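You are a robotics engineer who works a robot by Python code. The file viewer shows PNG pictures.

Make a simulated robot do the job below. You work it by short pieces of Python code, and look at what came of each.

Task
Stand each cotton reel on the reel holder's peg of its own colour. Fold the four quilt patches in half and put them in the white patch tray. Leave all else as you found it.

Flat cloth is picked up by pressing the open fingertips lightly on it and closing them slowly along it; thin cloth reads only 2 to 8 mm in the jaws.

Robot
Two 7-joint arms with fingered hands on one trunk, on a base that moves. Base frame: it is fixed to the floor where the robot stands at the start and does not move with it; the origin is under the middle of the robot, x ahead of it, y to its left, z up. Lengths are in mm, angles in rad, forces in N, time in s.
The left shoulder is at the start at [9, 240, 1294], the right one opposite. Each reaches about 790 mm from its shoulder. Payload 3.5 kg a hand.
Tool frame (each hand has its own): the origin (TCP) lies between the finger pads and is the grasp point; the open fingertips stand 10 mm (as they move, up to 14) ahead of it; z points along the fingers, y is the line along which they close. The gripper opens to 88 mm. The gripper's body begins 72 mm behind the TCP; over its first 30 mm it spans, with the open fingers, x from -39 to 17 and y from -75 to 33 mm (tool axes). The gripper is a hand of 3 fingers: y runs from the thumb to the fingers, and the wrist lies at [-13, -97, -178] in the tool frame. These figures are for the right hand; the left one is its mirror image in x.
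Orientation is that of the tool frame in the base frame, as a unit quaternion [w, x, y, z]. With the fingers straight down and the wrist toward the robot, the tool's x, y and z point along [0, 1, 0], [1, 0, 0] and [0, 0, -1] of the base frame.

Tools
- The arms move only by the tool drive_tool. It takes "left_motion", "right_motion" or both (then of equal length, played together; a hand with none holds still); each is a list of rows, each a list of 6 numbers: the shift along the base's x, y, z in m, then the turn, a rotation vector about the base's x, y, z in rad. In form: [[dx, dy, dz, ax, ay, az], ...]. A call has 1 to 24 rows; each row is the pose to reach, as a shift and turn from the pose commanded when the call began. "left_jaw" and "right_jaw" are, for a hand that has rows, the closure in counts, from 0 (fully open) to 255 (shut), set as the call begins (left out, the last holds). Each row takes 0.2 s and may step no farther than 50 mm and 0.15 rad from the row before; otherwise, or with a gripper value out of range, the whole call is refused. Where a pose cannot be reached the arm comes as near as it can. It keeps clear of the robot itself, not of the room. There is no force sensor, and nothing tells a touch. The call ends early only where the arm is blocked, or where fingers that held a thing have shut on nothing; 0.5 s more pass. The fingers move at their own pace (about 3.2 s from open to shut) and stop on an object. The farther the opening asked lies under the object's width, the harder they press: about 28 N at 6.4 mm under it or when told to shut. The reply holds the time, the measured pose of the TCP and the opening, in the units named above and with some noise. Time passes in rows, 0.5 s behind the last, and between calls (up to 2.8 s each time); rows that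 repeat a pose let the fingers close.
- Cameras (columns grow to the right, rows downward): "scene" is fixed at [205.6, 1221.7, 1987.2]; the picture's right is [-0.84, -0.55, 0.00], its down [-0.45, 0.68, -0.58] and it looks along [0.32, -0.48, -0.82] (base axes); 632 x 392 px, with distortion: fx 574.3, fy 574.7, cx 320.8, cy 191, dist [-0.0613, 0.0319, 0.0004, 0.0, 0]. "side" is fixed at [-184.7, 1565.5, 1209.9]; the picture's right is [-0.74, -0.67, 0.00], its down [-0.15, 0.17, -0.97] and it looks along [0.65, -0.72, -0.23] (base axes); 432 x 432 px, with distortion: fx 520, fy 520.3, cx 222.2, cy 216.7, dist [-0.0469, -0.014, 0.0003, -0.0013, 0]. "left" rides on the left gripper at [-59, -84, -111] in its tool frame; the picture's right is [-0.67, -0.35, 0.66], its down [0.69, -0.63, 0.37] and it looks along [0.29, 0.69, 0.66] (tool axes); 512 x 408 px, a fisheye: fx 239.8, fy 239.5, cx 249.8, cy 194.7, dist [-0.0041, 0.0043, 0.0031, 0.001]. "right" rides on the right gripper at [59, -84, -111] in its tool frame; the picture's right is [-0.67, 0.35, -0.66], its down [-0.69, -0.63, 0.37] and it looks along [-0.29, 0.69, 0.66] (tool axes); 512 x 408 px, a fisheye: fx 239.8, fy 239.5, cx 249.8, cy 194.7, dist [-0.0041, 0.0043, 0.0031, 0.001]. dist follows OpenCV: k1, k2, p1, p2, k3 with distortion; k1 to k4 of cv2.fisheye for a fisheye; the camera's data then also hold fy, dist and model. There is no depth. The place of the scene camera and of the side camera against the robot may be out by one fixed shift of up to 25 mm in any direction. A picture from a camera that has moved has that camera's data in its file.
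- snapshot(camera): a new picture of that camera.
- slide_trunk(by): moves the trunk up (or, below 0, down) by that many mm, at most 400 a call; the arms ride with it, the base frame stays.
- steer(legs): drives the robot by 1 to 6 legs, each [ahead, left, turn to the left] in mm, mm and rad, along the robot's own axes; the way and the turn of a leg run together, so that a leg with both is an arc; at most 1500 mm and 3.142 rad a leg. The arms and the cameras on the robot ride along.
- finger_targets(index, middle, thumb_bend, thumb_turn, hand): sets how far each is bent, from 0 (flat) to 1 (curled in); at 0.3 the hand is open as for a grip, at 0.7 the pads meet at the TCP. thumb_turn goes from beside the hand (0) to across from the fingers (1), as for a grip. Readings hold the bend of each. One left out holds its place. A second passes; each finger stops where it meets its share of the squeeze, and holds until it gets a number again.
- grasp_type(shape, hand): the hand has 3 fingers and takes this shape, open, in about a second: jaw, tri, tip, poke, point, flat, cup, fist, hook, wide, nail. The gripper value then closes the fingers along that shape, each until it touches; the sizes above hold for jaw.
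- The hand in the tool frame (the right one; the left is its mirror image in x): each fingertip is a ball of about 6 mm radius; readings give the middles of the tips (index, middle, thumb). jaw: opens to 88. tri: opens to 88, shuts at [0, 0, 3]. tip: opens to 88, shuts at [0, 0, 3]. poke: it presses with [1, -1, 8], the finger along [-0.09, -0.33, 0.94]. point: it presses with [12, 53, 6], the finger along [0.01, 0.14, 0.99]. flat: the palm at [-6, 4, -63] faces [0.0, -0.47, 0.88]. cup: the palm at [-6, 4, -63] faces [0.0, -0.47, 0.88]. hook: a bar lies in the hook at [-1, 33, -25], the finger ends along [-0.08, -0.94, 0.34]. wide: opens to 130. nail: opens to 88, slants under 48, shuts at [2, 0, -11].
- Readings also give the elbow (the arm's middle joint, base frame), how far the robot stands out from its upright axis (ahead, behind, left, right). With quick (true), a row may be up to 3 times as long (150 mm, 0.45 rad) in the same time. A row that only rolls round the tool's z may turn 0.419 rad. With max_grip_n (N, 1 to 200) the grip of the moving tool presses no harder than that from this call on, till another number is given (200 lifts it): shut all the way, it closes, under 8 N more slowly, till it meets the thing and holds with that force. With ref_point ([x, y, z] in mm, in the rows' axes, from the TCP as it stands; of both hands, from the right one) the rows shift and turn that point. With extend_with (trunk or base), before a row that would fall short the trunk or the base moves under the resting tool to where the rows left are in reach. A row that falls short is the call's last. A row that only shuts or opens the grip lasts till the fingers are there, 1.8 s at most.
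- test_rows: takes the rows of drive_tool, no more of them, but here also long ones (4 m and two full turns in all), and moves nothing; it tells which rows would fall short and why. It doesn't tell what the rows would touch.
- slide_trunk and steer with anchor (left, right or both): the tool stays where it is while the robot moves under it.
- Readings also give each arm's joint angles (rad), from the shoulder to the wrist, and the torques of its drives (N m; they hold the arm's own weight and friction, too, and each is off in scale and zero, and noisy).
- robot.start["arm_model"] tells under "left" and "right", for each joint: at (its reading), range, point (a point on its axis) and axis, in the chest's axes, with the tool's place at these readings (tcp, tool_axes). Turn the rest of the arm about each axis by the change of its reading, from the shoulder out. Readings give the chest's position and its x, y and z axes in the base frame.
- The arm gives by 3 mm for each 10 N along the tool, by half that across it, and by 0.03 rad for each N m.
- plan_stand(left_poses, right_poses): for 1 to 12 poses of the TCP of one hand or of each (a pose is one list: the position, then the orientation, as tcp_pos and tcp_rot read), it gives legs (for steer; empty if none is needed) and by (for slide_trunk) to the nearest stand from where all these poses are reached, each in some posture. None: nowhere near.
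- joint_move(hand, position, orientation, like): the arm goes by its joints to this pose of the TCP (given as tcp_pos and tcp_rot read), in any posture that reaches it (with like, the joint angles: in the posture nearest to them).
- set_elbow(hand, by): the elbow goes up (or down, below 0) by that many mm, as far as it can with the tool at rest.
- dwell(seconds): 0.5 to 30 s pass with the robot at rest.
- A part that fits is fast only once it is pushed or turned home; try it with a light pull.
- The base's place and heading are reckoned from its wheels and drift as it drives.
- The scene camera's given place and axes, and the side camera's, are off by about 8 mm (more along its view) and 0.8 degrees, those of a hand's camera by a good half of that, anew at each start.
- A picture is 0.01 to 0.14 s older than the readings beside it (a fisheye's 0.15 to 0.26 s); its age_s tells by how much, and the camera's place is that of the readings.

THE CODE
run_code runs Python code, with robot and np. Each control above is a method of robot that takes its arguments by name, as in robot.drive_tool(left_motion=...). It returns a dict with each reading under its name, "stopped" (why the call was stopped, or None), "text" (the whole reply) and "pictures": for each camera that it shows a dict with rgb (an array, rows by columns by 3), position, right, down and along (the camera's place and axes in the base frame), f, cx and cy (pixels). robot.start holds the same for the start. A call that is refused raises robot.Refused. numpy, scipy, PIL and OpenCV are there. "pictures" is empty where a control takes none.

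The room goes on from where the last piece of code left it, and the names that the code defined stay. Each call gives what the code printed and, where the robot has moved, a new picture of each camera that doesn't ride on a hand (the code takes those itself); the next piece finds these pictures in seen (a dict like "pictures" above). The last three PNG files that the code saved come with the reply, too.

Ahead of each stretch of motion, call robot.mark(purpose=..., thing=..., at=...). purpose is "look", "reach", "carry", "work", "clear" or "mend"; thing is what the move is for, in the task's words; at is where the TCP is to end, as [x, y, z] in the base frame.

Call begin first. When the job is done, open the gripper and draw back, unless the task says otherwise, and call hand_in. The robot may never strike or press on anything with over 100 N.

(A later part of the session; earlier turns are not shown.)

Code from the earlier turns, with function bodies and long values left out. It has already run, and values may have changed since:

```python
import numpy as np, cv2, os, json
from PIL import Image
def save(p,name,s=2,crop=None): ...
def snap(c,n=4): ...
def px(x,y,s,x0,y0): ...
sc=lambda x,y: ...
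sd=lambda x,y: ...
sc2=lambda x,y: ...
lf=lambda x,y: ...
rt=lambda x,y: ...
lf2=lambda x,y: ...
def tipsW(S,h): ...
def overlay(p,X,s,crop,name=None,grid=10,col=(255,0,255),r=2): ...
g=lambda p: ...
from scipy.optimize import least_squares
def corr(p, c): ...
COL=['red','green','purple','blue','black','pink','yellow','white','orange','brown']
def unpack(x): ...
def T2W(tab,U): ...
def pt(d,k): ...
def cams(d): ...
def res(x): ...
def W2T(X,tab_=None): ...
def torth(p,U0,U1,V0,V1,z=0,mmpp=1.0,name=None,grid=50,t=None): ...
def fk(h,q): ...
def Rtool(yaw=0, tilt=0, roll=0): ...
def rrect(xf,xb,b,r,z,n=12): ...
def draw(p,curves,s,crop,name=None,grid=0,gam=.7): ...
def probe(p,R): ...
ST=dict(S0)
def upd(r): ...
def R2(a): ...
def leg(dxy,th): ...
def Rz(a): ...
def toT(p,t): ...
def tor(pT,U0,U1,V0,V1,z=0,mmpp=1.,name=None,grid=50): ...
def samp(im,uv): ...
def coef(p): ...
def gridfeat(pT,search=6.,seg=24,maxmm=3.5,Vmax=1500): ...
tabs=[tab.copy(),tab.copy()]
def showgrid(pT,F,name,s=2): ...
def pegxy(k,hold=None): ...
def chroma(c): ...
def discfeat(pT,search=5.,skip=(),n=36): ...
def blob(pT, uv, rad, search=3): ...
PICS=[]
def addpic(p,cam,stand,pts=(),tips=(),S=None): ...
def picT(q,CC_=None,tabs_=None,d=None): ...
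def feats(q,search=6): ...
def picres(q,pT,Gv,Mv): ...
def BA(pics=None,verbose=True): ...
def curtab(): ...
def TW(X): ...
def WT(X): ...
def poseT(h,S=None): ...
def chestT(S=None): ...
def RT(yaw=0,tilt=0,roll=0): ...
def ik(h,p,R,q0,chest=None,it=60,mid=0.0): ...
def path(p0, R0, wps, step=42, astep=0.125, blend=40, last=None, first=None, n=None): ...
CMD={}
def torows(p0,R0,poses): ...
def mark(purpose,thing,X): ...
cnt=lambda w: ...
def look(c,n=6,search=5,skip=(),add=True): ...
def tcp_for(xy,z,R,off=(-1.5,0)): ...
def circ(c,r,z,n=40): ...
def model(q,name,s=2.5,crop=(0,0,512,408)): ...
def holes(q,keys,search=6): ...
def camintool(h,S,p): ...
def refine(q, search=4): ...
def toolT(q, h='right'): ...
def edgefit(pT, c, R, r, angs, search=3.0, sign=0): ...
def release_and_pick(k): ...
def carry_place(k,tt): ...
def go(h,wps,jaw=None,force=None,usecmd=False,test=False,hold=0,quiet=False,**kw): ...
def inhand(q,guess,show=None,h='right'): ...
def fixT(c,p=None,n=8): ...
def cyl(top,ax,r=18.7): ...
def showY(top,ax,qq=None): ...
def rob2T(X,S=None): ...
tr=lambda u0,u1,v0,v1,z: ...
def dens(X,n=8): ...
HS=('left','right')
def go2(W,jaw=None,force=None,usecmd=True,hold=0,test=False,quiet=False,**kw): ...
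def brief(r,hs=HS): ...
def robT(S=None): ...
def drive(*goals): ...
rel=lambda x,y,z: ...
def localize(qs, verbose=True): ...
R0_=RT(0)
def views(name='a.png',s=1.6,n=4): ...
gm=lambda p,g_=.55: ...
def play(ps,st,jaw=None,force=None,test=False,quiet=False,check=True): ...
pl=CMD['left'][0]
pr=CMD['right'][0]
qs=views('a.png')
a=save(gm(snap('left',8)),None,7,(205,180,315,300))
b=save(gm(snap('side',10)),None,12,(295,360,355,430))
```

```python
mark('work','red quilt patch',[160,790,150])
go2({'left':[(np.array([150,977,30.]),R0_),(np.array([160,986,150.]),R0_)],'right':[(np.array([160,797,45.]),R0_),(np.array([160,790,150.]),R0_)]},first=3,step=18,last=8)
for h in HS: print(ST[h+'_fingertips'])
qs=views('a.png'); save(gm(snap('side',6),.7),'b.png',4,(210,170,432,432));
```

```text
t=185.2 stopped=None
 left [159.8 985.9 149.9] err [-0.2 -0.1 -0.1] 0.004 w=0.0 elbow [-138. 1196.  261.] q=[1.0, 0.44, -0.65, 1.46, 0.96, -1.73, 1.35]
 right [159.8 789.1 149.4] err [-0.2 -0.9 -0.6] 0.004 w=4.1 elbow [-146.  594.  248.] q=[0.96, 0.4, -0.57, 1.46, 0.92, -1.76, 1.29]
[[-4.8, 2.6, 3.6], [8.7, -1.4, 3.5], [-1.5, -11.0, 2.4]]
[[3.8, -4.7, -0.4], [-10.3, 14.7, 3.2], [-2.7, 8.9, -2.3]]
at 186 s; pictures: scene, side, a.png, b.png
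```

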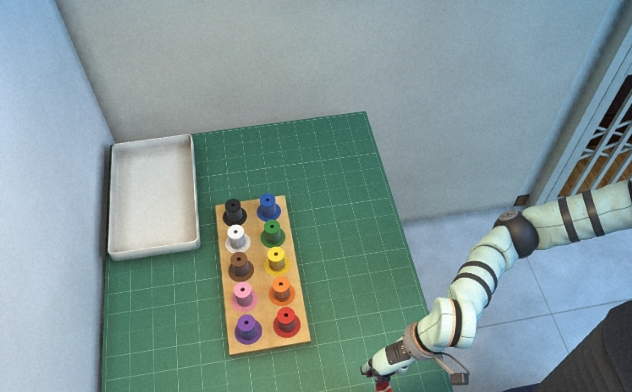

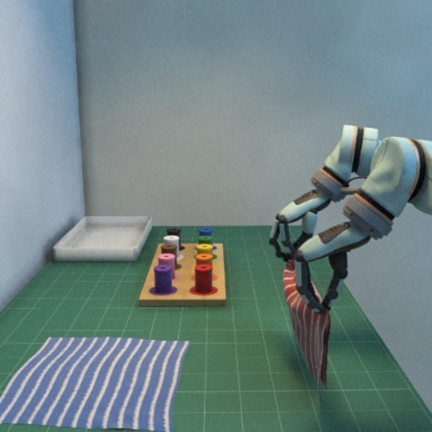

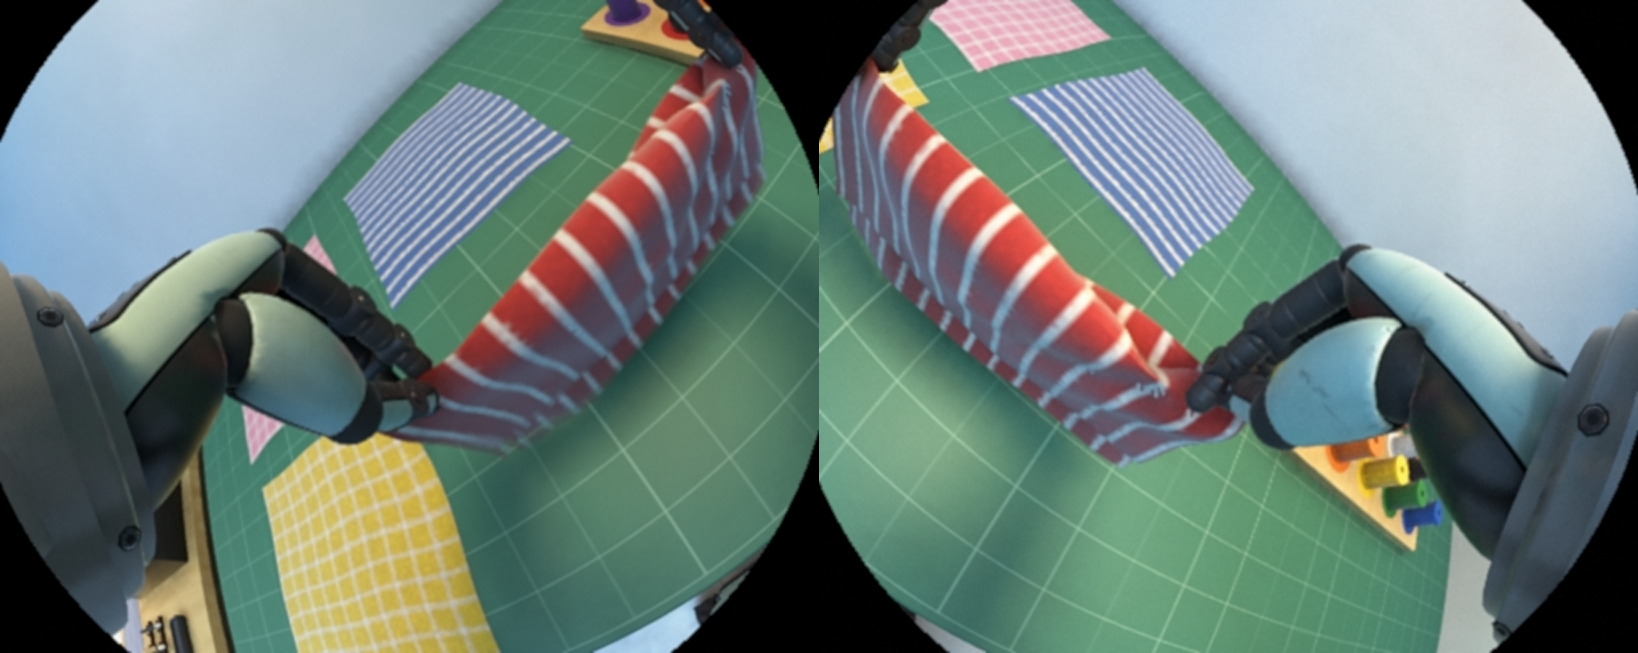

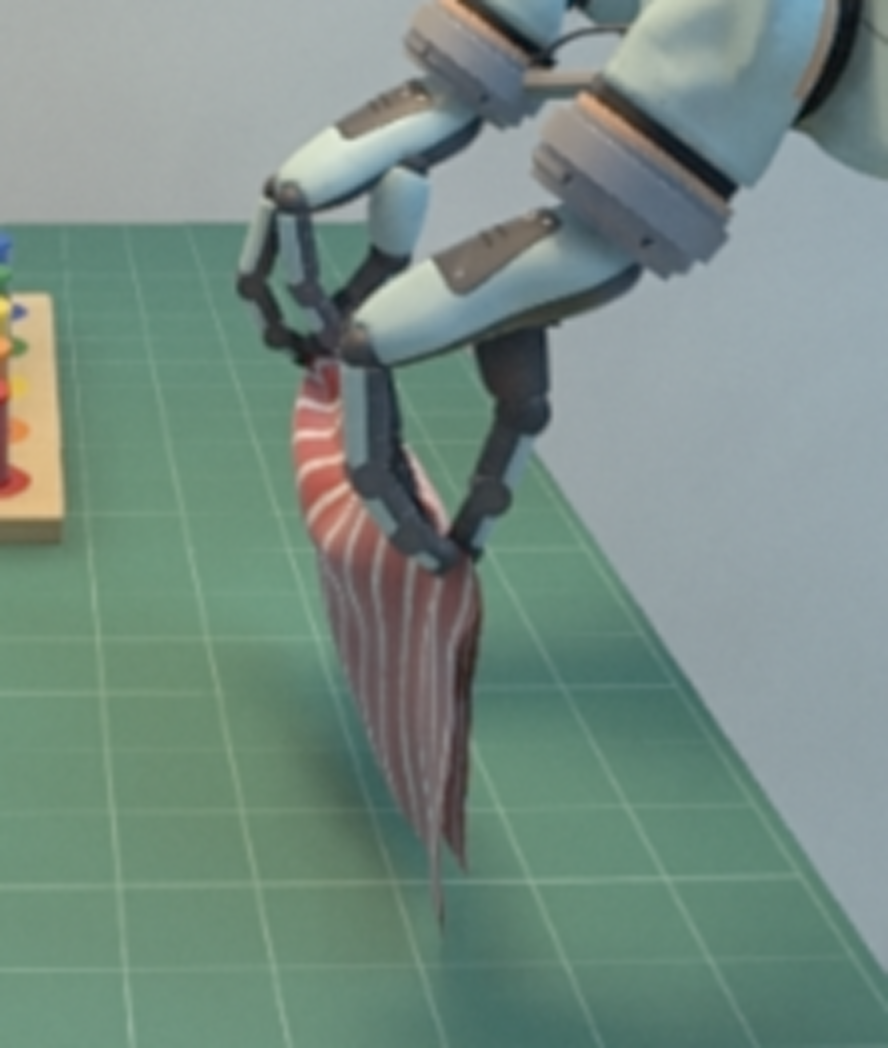

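```python
def pair(center,half,tilt=0,yaws=(0,0),head=0.):
    e=np.array([-np.sin(head),np.cos(head),0]); c=np.array(center,float)
    return {'left':(c+e*half,RT(np.degrees(head)+yaws[0],tilt)),'right':(c-e*half,RT(np.degrees(head)+yaws[1],tilt))}
def seq(*prs): return {h:[p[h] for p in prs] for h in HS}
def relc(x,y,z): c=robT(); return np.r_[c[:2]+R2(c[2])@[x,y],z]
HALF=98
mark('carry','red quilt patch',[530,127,30])
go2(seq(pair(relc(720,-60,225),HALF,30)),step=30,first=10,last=8)
r=upd(robot.slide_trunk(by=-200,anchor='both')); brief(r)
print(ST['chest position'],ST['chest axes'],ST['trunk travel left (down, up)'],ST['stands out'])
cp,cR=chestT(); print('chest rel',cp[:2]-robT()[:2],cp[2],'shoulder',cp+cR@[39,240,1]-np.r_[robT()[:2],0])
qs=views('a.png',1.2)
```

```text
t=188.3 stopped=None
 left [274.1 928.4 224.7] err [-0.4 -1.5 -0.3] 0.004 w=0.0 elbow [-108. 1140.  303.] q=[1.21, 0.32, -0.8, 1.13, 0.36, -1.18, 1.4]
 right [274.7 732.2 224.7] err [ 0.2 -1.6 -0.3] 0.005 w=4.1 elbow [-138.  565.  277.] q=[1.02, 0.52, -0.6, 1.31, 0.42, -1.08, 1.14]
t=192.0 stopped=None
 left [273.9 928.5 227.3] err [-0.7 -1.3  2.3] 0.003 w=0.0 elbow [   1. 1124.  135.] q=[1.7, 0.4, -0.4, 1.57, 0.81, -2.01, 1.37]
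 right [274.1 732.3 226.1] err [-0.4 -1.6  1.1] 0.006 w=4.1 elbow [-18. 564. 122.] q=[1.55, 0.67, -0.28, 1.72, 0.98, -1.93, 1.24]
[-164.5, 580.3, 968.0] [[0.6827, 0.6188, -0.3886], [-0.6715, 0.741, 0.0005], [0.2882, 0.2606, 0.9214]] [-66.0, 388.0] [750.0, 250.0, 310.0, 400.0]
chest rel [89.9 -2.8] 187.77294690138388 shoulder [127.1 237.  173.7]
at 193 s; pictures: scene, side, a.png
```

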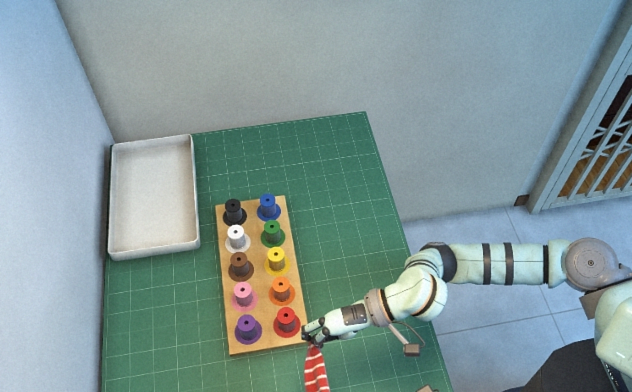

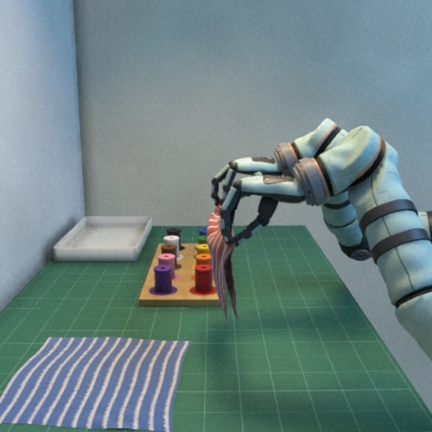

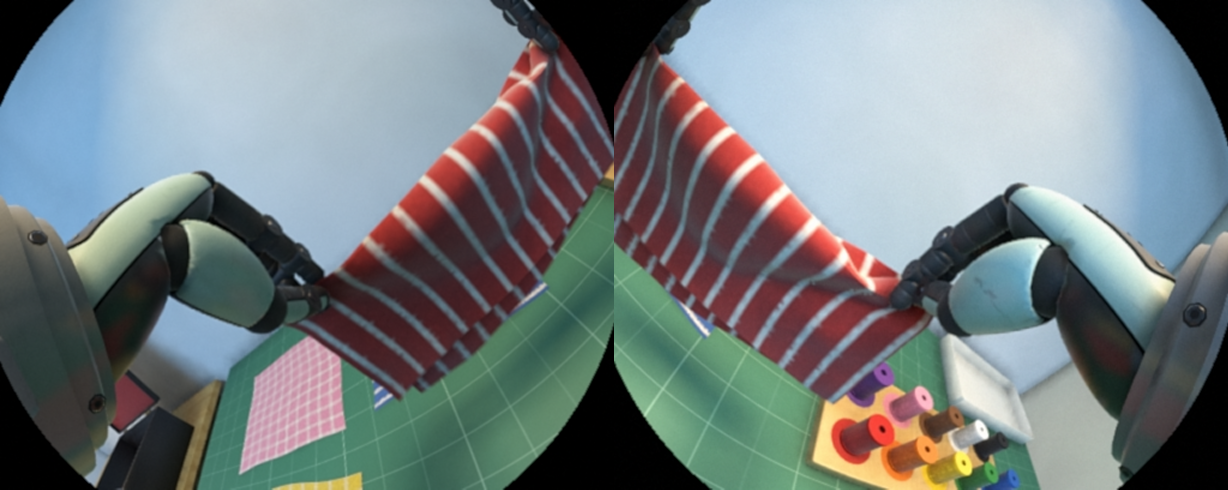

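```python
for h in HS: CMD[h]=poseT(h)
Fs={c:fixT(c) for c in ['scene','side']}
cv=[rob2T(rrect(170,200,160,50,z)) for z in (733,)]
cp,cR=chestT()
cv.append(np.array([cp+cR@[x,y,z] for x,y,z in rrect(100,100,150,40,-170)]))
draw(Fs['scene'],cv,6,(480,220,632,392),'a.png',20,gam=.5)
def chest_at(U,V,head):
    c=robT(); D=Rz(np.radians(head)-c[2]); return D@(cp-np.r_[c[:2],0])+[U,V,0],D@cR
def swiv(pts):
    s,e,w=pts[1],pts[3],pts[5]; return e
for stand in [(-195,335,-3),(-170,335,-3),(-150,335,-3)]:
    print(stand); ch=chest_at(*stand); qq={h:np.array(ST[h+'_joint angles']) for h in HS}
    for c_,t,yl in [((635,225,200),45,-20),((650,225,145),40,-20),((590,225,85),22,-15),((530,225,28),0,-12)]:
        P_=pair(c_,HALF,t,(yl,0)); s=''
        for h in HS:
            o=ik(h,*P_[h],qq[h],ch); qq[h]=o[0]; s+=' | %s e%.1f dist %.0f elbow %s wrist %s m%.2f'%(h,o[1],np.linalg.norm(o[2][5]-o[2][1]),o[2][3].round(0),o[2][5].round(0),o[3].min())
        print('  ',c_,s)
```

```text
(-195, 335, -3)
   (635, 225, 200)  | left e0.0 dist 516 elbow [267. 580. 136.] wrist [457. 401. 257.] m0.95 | right e0.0 dist 503 elbow [223.  -9. 116.] wrist [441. 114. 257.] m1.05
   (650, 225, 145)  | left e0.0 dist 532 elbow [266. 571. 127.] wrist [477. 399. 219.] m0.92 | right e0.0 dist 520 elbow [223.  -0. 107.] wrist [461. 114. 219.] m1.02
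   (590, 225, 85)  | left e0.0 dist 507 elbow [261. 571. 106.] wrist [442. 376. 214.] m0.89 | right e0.0 dist 493 elbow [211. -14.  85.] wrist [434. 114. 214.] m1.04
   (530, 225, 28)  | left e0.0 dist 510 elbow [259. 552.  97.] wrist [438. 356. 206.] m0.82 | right e0.0 dist 492 elbow [209. -10.  76.] wrist [433. 114. 206.] m0.99
(-170, 335, -3)
   (635, 225, 200)  | left e0.0 dist 493 elbow [288. 591. 123.] wrist [457. 401. 257.] m0.97 | right e0.0 dist 479 elbow [239. -21. 104.] wrist [441. 114. 257.] m1.07
   (650, 225, 145)  | left e0.0 dist 509 elbow [286. 586. 112.] wrist [477. 399. 219.] m0.94 | right e0.0 dist 496 elbow [238. -15.  92.] wrist [461. 114. 219.] m1.05
   (590, 225, 85)  | left e0.0 dist 484 elbow [281. 581.  92.] wrist [442. 376. 214.] m0.91 | right e0.0 dist 469 elbow [226. -26.  72.] wrist [434. 114. 214.] m1.01
   (530, 225, 28)  | left e0.0 dist 488 elbow [279. 560.  82.] wrist [438. 356. 206.] m0.83 | right e0.0 dist 468 elbow [224. -22.  63.] wrist [433. 114. 206.] m0.89
(-150, 335, -3)
   (635, 225, 200)  | left e0.0 dist 475 elbow [305. 599. 114.] wrist [457. 401. 257.] m0.98 | right e0.0 dist 460 elbow [253. -30.  95.] wrist [441. 114. 257.] m0.96
   (650, 225, 145)  | left e0.0 dist 490 elbow [302. 595. 101.] wrist [477. 399. 219.] m0.96 | right e0.0 dist 476 elbow [251. -25.  82.] wrist [461. 114. 219.] m1.06
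   (590, 225, 85)  | left e0.0 dist 466 elbow [297. 586.  82.] wrist [442. 376. 214.] m0.91 | right e0.0 dist 449 elbow [239. -34.  63.] wrist [434. 114. 214.] m0.91
   (530, 225, 28)  | left e0.0 dist 470 elbow [294. 564.  70.] wrist [438. 356. 206.] m0.83 | right e0.0 dist 449 elbow [236. -29.  54.] wrist [433. 114. 206.] m0.81
at 193 s; pictures: a.png
```

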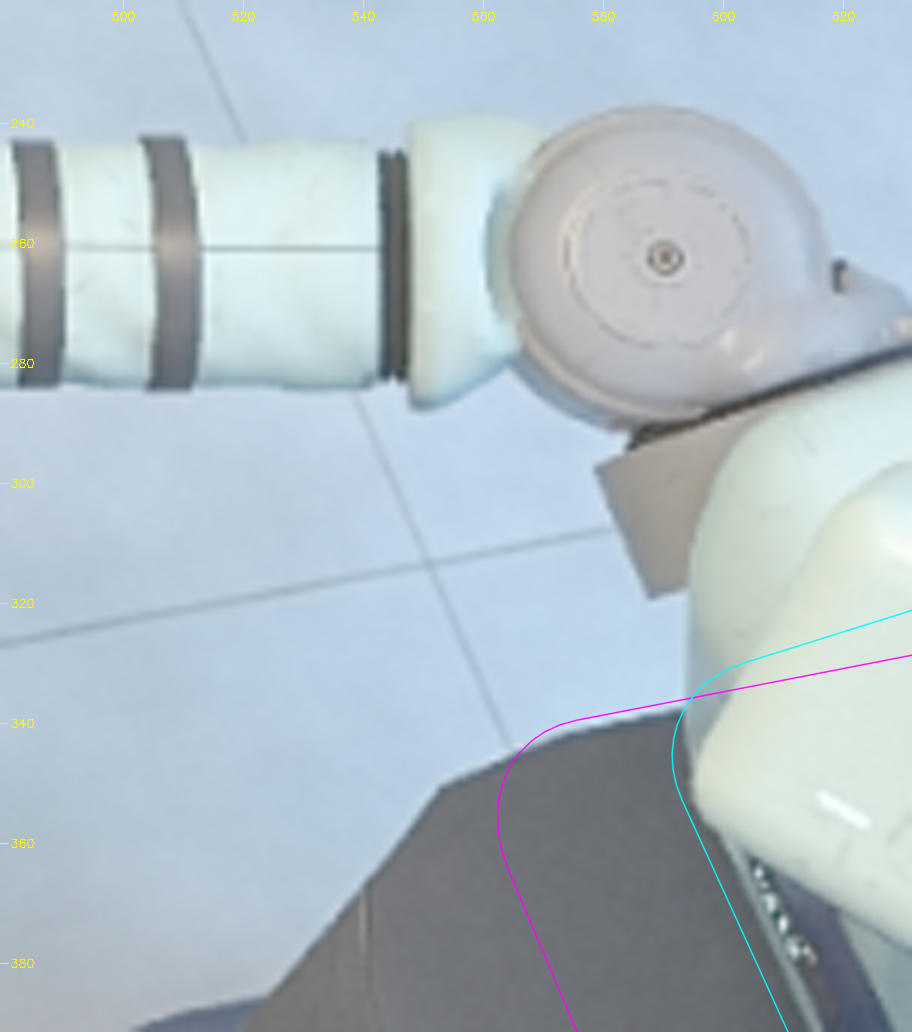

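```python
TS=np.array([-230,348,np.radians(-3)])
def atstand(P_,S=TS):
    # poses given for the robot at stand S -> the same poses relative to the robot as it stands now
    c=robT(); D=Rz(c[2]-S[2]); return {h:(D@(p-np.r_[S[:2],0])+np.r_[c[:2],0],D@R) for h,(p,R) in P_.items()}
def elb(S=TS):
    c=robT(); D=Rz(S[2]-c[2]); return {h:(D@(WT(ST[h+'_elbow'])-np.r_[c[:2],0])+np.r_[S[:2],0]).round(0) for h in HS}
CARRY=lambda Vc=228:pair((632,Vc,226),HALF,40,(-15,0))
mark('carry','red quilt patch',[530,130,30])
go2(seq(atstand(CARRY())),step=30,first=10,last=8); print(elb(),ST['stands out'])
qs=views('a.png',1.2)
```

```text
t=196.2 stopped=None
 left [417.  915.  223.3] err [ 0.2  0.4 -2.7] 0.004 w=0.0 elbow [   6. 1108.  188.] q=[1.87, 0.42, -0.55, 0.85, 0.62, -0.96, 0.81]
 right [426.7 720.  224.6] err [ 0.3  1.2 -1.4] 0.008 w=4.1 elbow [ -2. 602. 168.] q=[1.74, 0.61, -0.42, 0.98, 0.64, -1.03, 0.75]
{'left': array([231., 539., 188.]), 'right': array([199.,  34., 168.])} [900.0, 250.0, 300.0, 360.0]
at 197 s; pictures: scene, side, a.png
```

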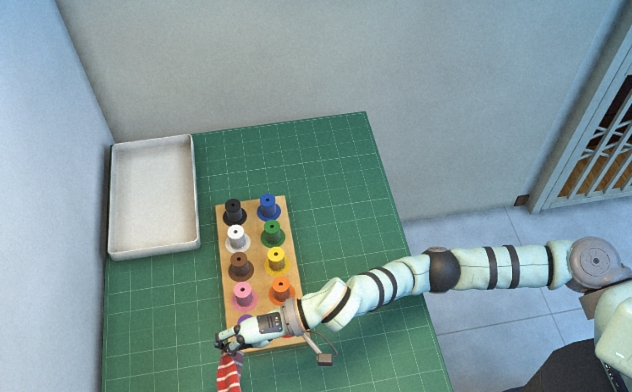

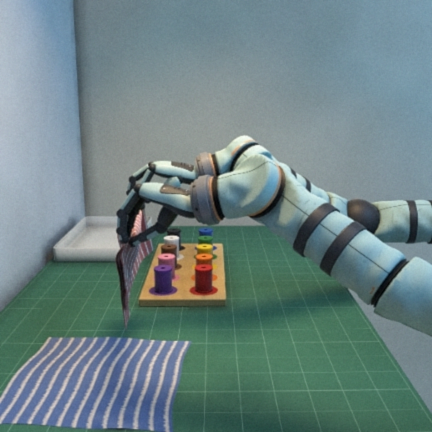

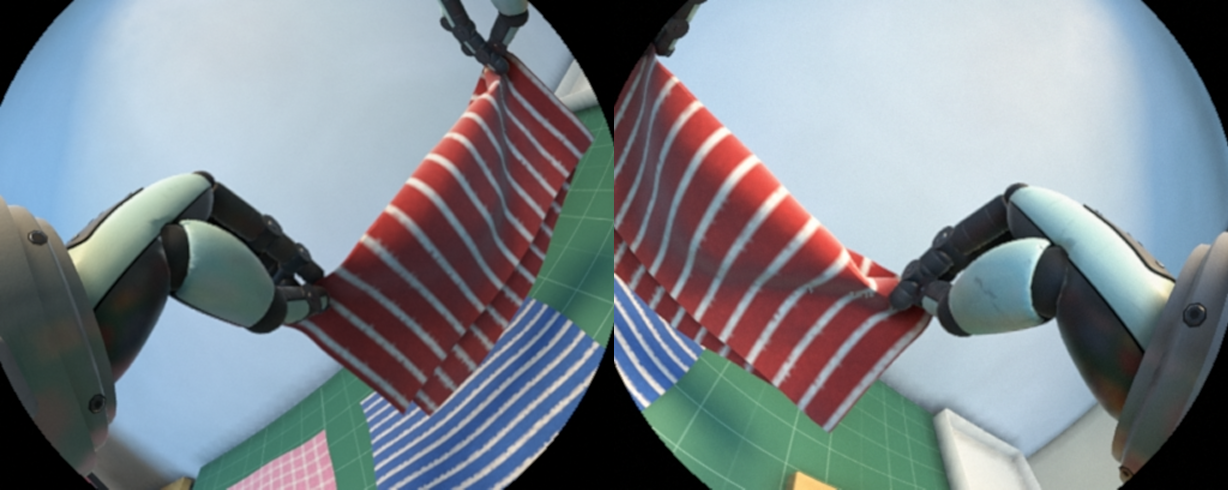

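```python
mark('carry','red quilt patch',[632,132,226])
drive((-236,352,-3))
qs=[look(h,skip=COL) for h in HS]; localize(qs); brief(ST)
Image.fromarray(np.hstack([save(q['p'],None,1.5) for q in qs])).save('a.png')
Fs={c:fixT(c) for c in ['scene','side']}
save(gm(Fs['side'],.7),'b.png',3.5,(20,110,432,340)); save(gm(Fs['scene'],.7),'c.png',2.5,(60,0,632,330));
```

```text
robot at [-244.2  351.6] -3.32
t=200.3 stopped=None
 left [621.9 324.8 222.9] w=0.0 elbow [221. 540. 188.] q=[1.88, 0.42, -0.55, 0.85, 0.62, -0.96, 0.81]
 right [621.4 129.3 223.3] w=4.1 elbow [187.  35. 168.] q=[1.74, 0.61, -0.41, 0.98, 0.64, -1.03, 0.75]
robot at [-247.1  359.6] -2.83 drift [ 6.7 -7.5  0.  -8.4]
  left 3 0 mad 0.53 seen-told [-0.  -0.  -0.2]
numpy/_core/fromnumeric.py:3860: RuntimeWarning: Mean of empty slice.
  return _methods._mean(a, axis=axis, dtype=dtype,
numpy/_core/_methods.py:144: RuntimeWarning: invalid value encountered in scalar divide
  ret = ret.dtype.type(ret / rcount)
  right 0 0 mad nan seen-told [0. 0. 0.]
t=200.3 stopped=None
 left [619.2 340.1 222.9] w=0.0 elbow [217. 552. 188.] q=[1.88, 0.42, -0.55, 0.85, 0.62, -0.96, 0.81]
 right [620.3 144.7 223.3] w=4.1 elbow [187.  47. 168.] q=[1.74, 0.61, -0.41, 0.98, 0.64, -1.03, 0.75]
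at 202 s; pictures: scene, side, a.png, b.png, c.png
```

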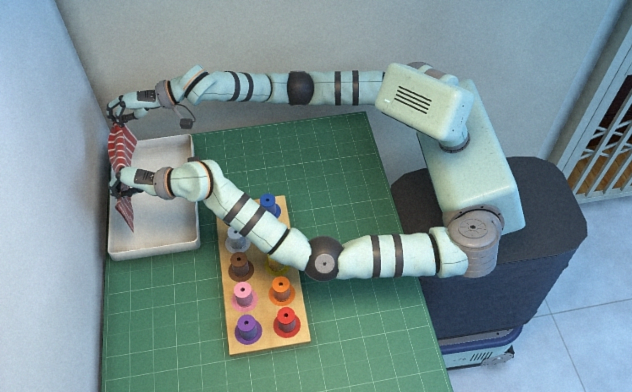

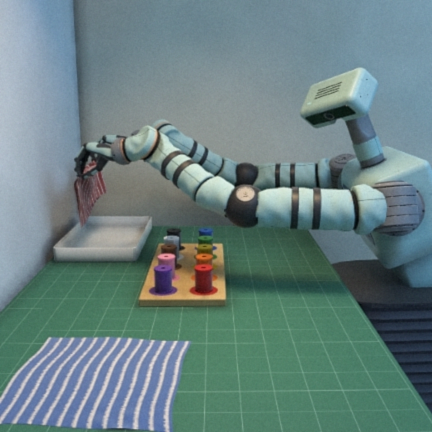

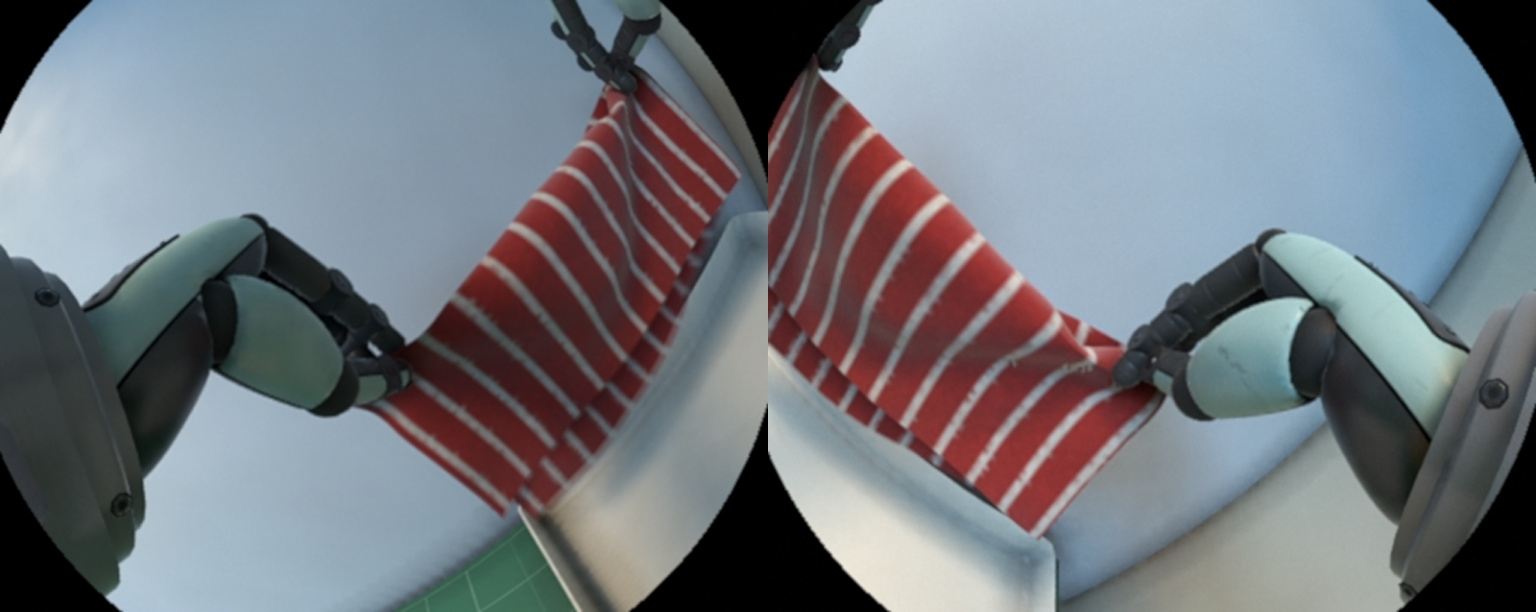

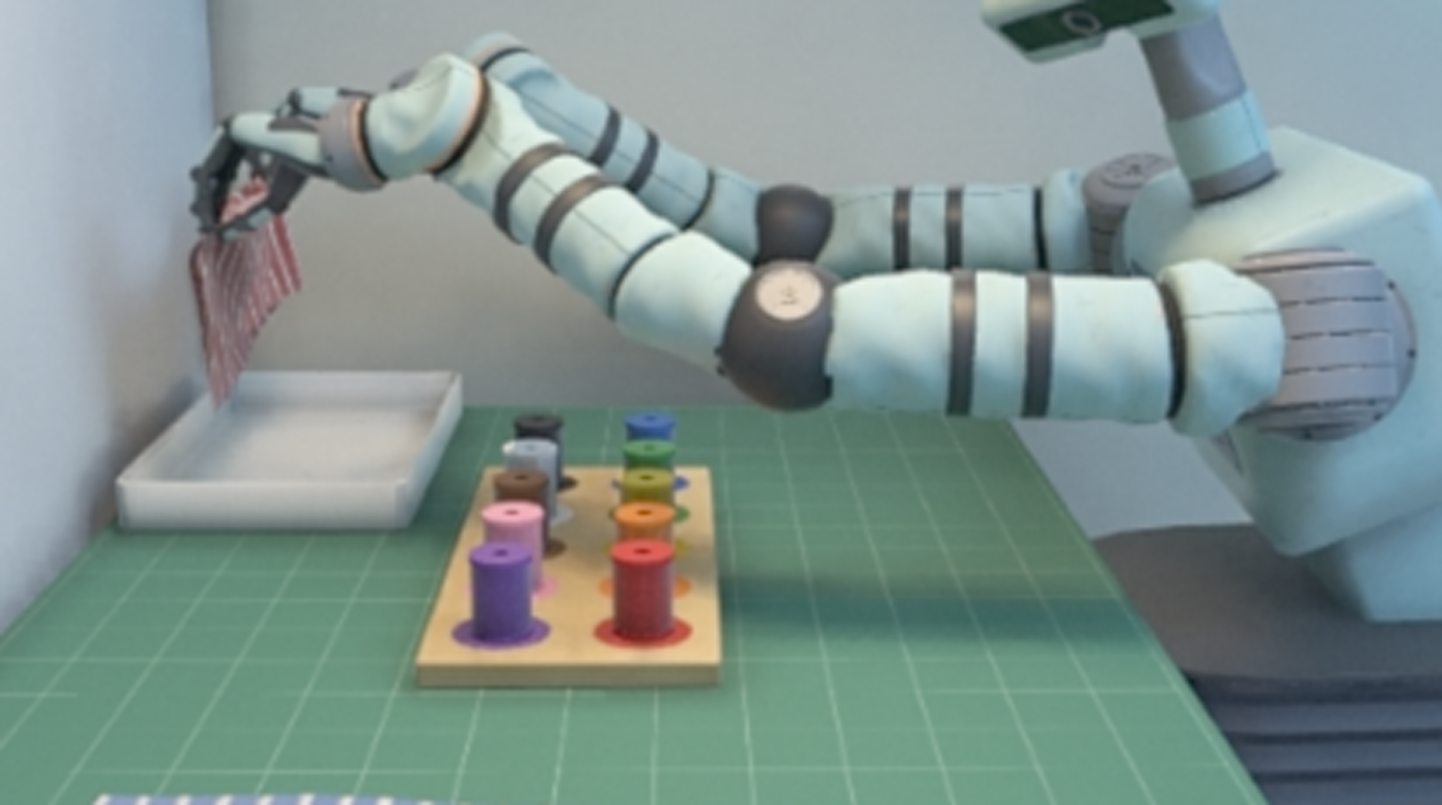

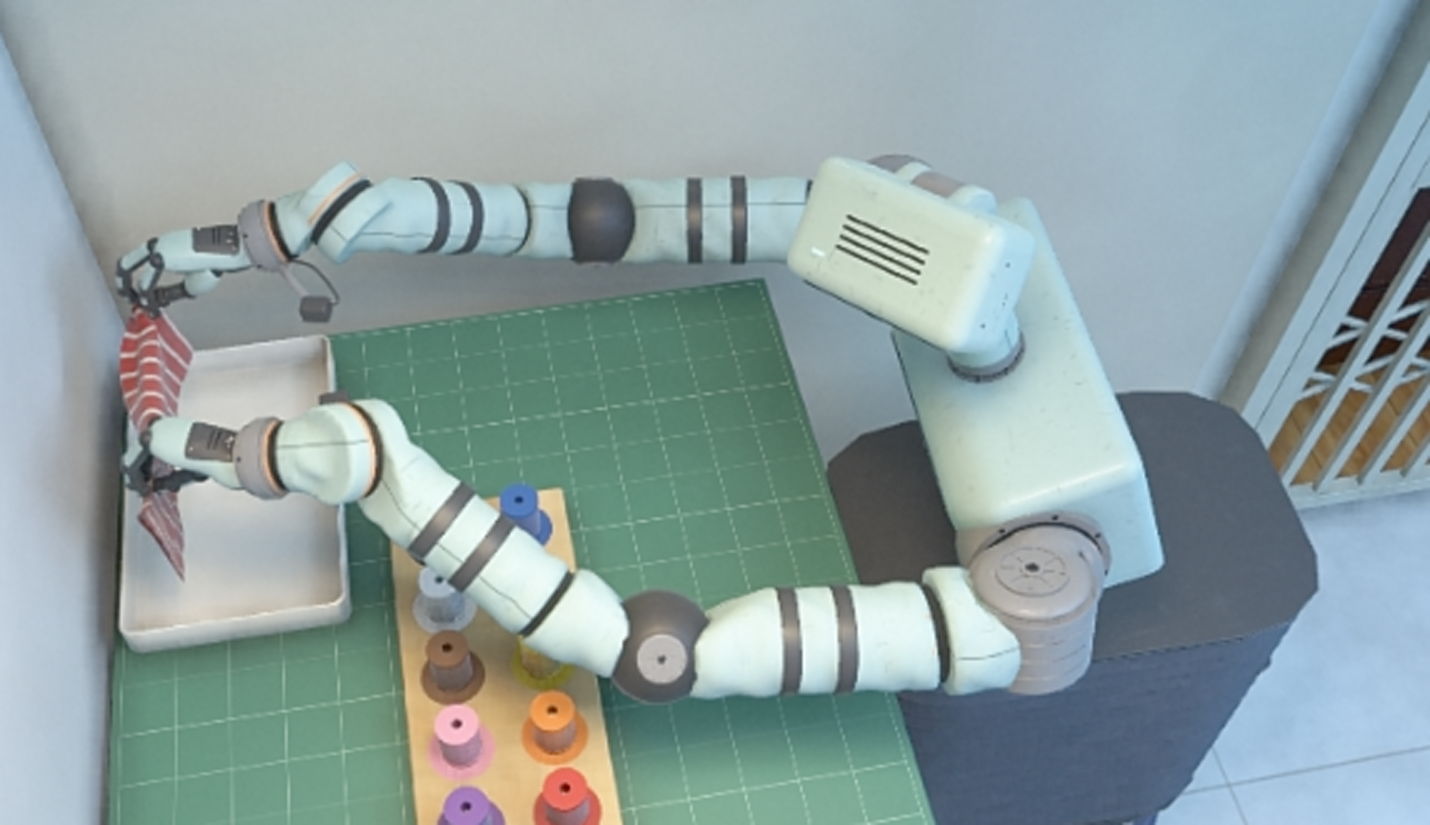

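```python
PICS[:]=[a for a in PICS if a['stand']<len(tabs)-1]
tabs[-1]=tabs[-2].copy()
for q in qs: q['d']=np.zeros(6)
TR=dict(u0=491.5,u1=697.5,v0=37,v1=371,z=42)
def trayview(qs,Fs,name='a.png',name2='b.png'):
    cv=[dens(tr(TR['u0'],TR['u1'],TR['v0'],TR['v1'],TR['z']),20),dens(tr(TR['u0']+3,TR['u1']-3,TR['v0']+3,TR['v1']-3,3),20)]
    Image.fromarray(np.hstack([draw(picT(qs[0]),cv,3,(252,108,512,408),grid=20),draw(picT(qs[1]),cv,3,(0,108,260,408),grid=20)])).save(name)
    tp=[WT(tipsW(ST,h))[i:i+1] for h in HS for i in range(3)]
    Image.fromarray(np.hstack([draw(Fs['scene'],tp+cv,6,(95,80,215,260),grid=20),draw(Fs['side'],tp+cv,7.5,(45,130,160,274),grid=20)])).save(name2)
trayview(qs,Fs)
```

```text
at 202 s; pictures: a.png, b.png
```

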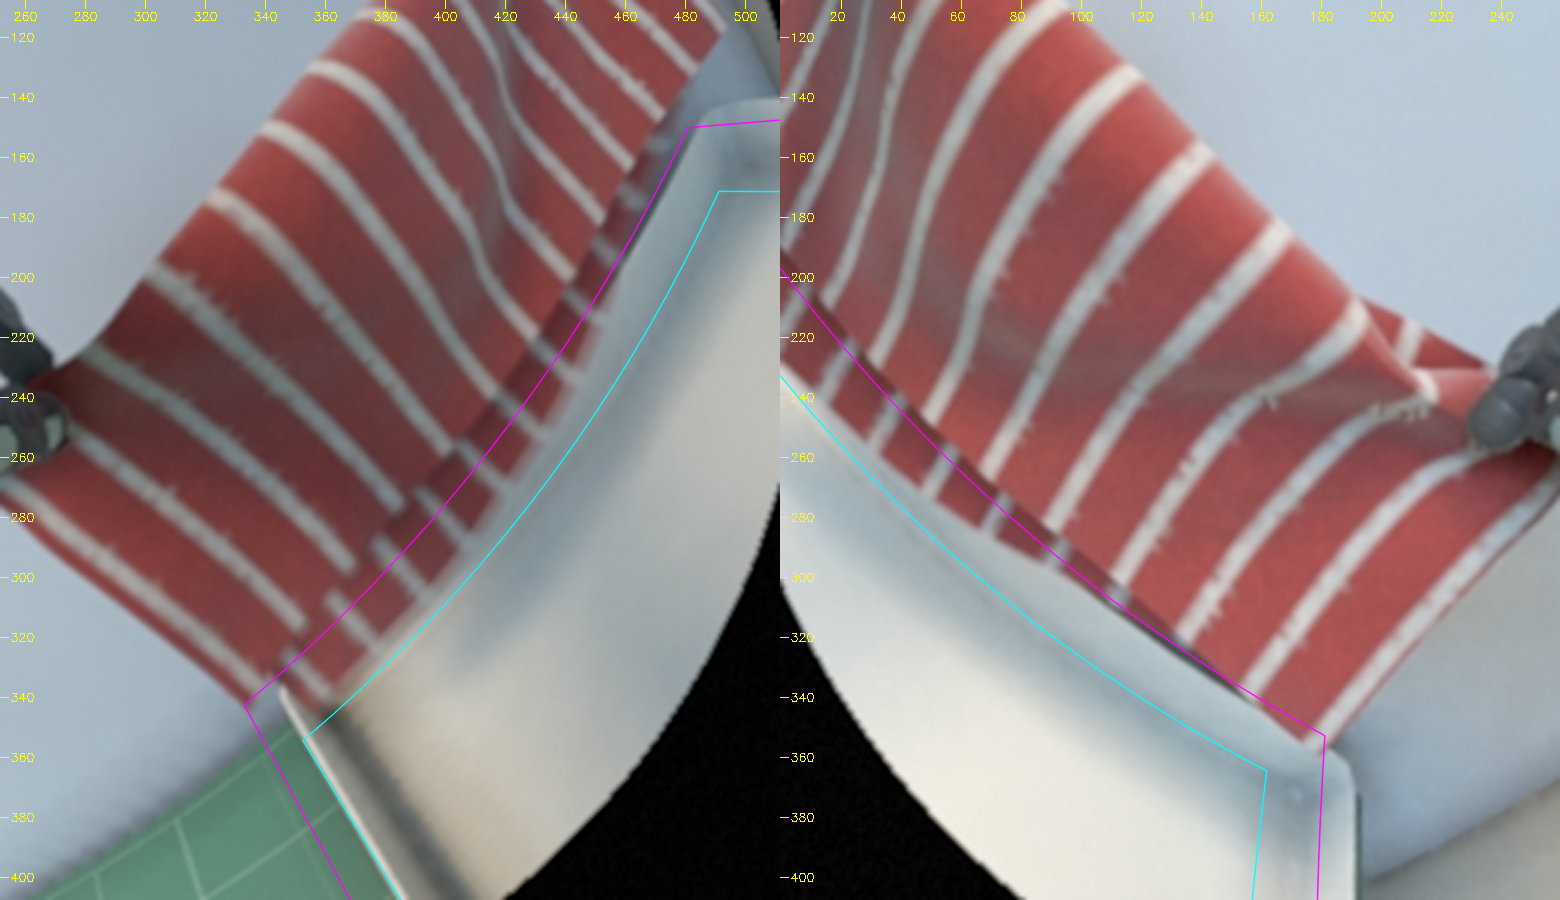

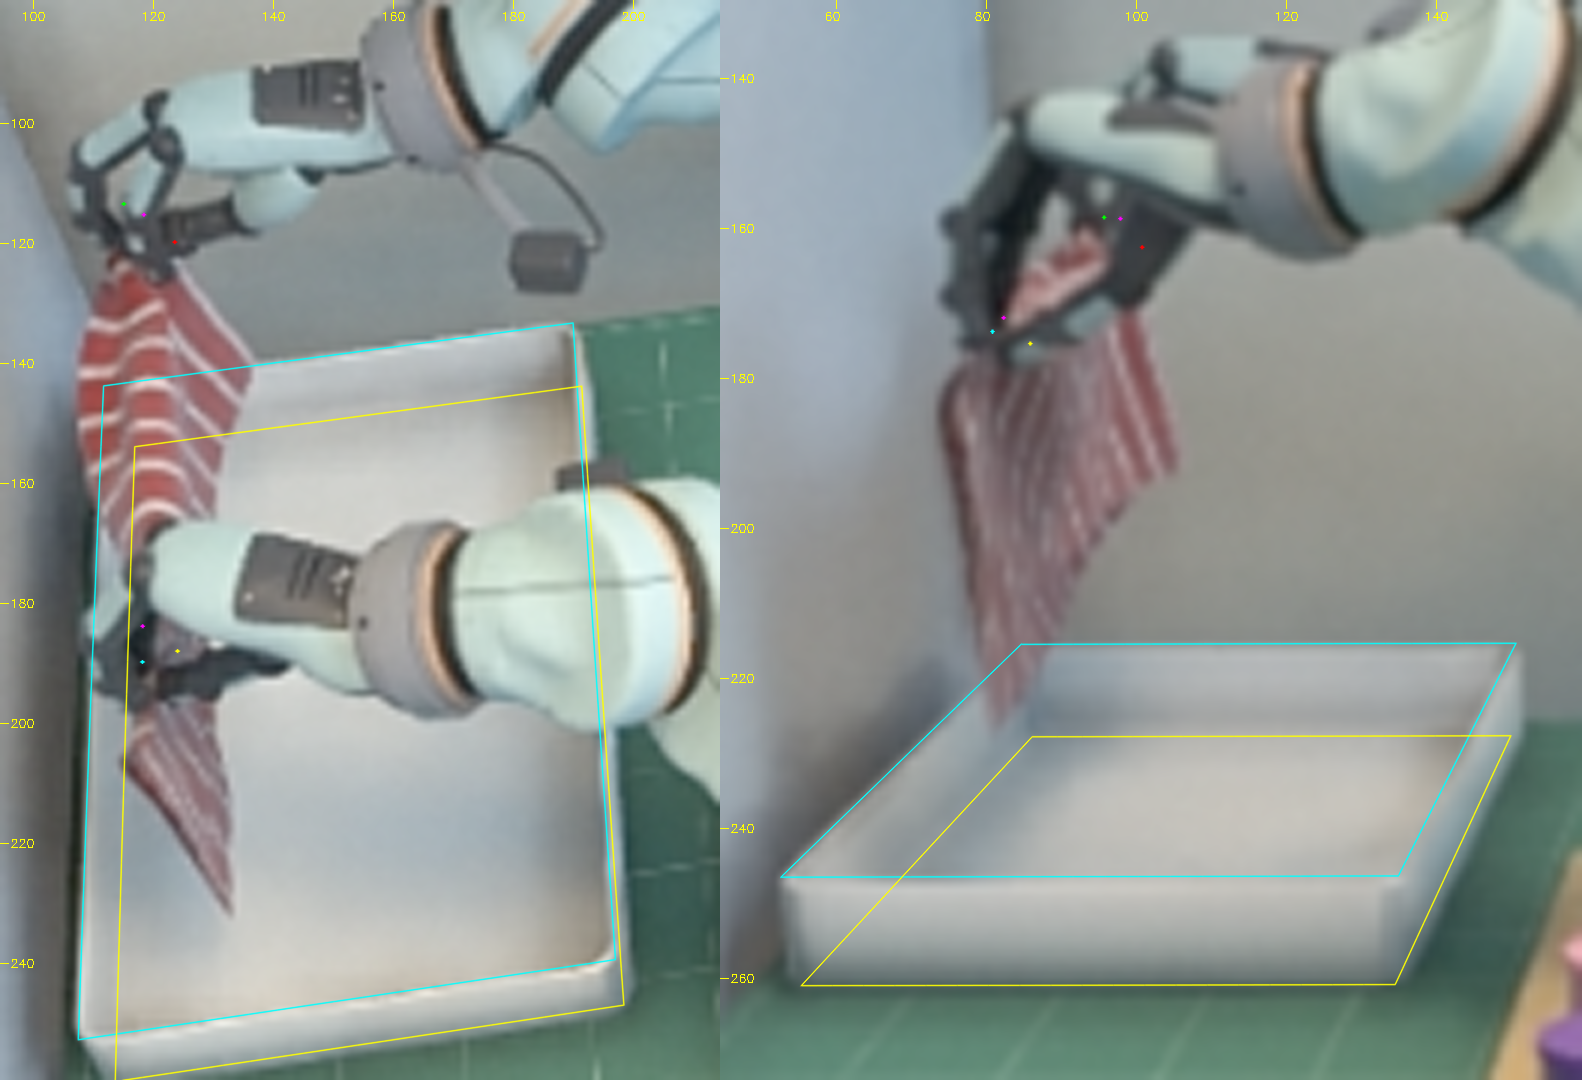

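```python
def locfit(qs,lines):
    # lines: (picture index, uv, axis, value, z)
    t0=tabs[-1].copy(); c0=robT()
    def tb(x):
        # move the robot by x (U,V,heading) about its own centre
        xo,yo,th=ST['robot x, y, heading']; a=th-(c0[2]+x[2]); o=np.array([xo,yo])-R2(a)@(c0[:2]+x[:2]); return np.array([*o,t0[2],a])
    def f(x):
        T_=tabs[:-1]+[tb(x)]
        return np.r_[[(onz(picT(qs[i],None,T_,np.zeros(6)),uv,z)[0][ax]-val)/1.2 for i,uv,ax,val,z in lines],x/[8,8,.008]]
    s=least_squares(f,np.zeros(3),x_scale='jac'); tabs[-1]=tb(s.x); print('moved',s.x*[1,1,1000],'res',s.fun[:-3]*1.2,'robot',robT()*[1,1,57.3])
    for h in HS: CMD[h]=poseT(h)
locfit(qs,[(0,(346,338),1,369,42),(0,(386,406),1,369,42),(1,(191,378),1,37,42),(1,(191,402),1,37,42),(1,(160,343),0,697.5,42),(1,(135,326),0,697.5,42),(0,(503,141),1,37,42),(0,(474,168),0,697.5,42)])
brief(ST); trayview(qs,Fs)
for nm,a,b in [('far left corner',(133.3,232),(82,226.5)),('near right corner',(136.5,141),(105.5,192))]:
    print(nm,tri([(Fs['scene'],a),(Fs['side'],b)]))
print(tri([(picT(qs[0]),(337,346)),(Fs['side'],(85,213))]), tri([(picT(qs[0]),(493,117)),(picT(qs[1]),(177,358))]))
```

```text
moved [-0.1  5.  11.4] res [ 1.1  2.3 -1.3 -1.7 -0.4  1.2 -0.4 -0.8] robot [-244.3  356.6   -2.7]
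t=200.3 stopped=None
 left [622.1 339.7 222.9] err [0. 0. 0.] 0.000 w=0.0 elbow [219. 551. 188.] q=[1.88, 0.42, -0.55, 0.85, 0.62, -0.96, 0.81]
 right [623.8 144.2 223.3] err [0. 0. 0.] 0.000 w=4.1 elbow [190.  45. 168.] q=[1.74, 0.61, -0.41, 0.98, 0.64, -1.03, 0.75]
far left corner (array([625.6, 356.3,  89.6]), [[0.5, -0.1], [-0.4, -0.0]])
near right corner (array([610.2, 122.4, 132.5]), [[-0.1, 0.0], [0.1, 0.0]])
(array([611.7, 359.6, 122.7]), [[-2.8, -3.1], [1.0, 0.9]]) (array([607.5, 120.3, 133. ]), [[0.2, 0.1], [0.1, -0.2]])
at 202 s; pictures: a.png, b.png
```

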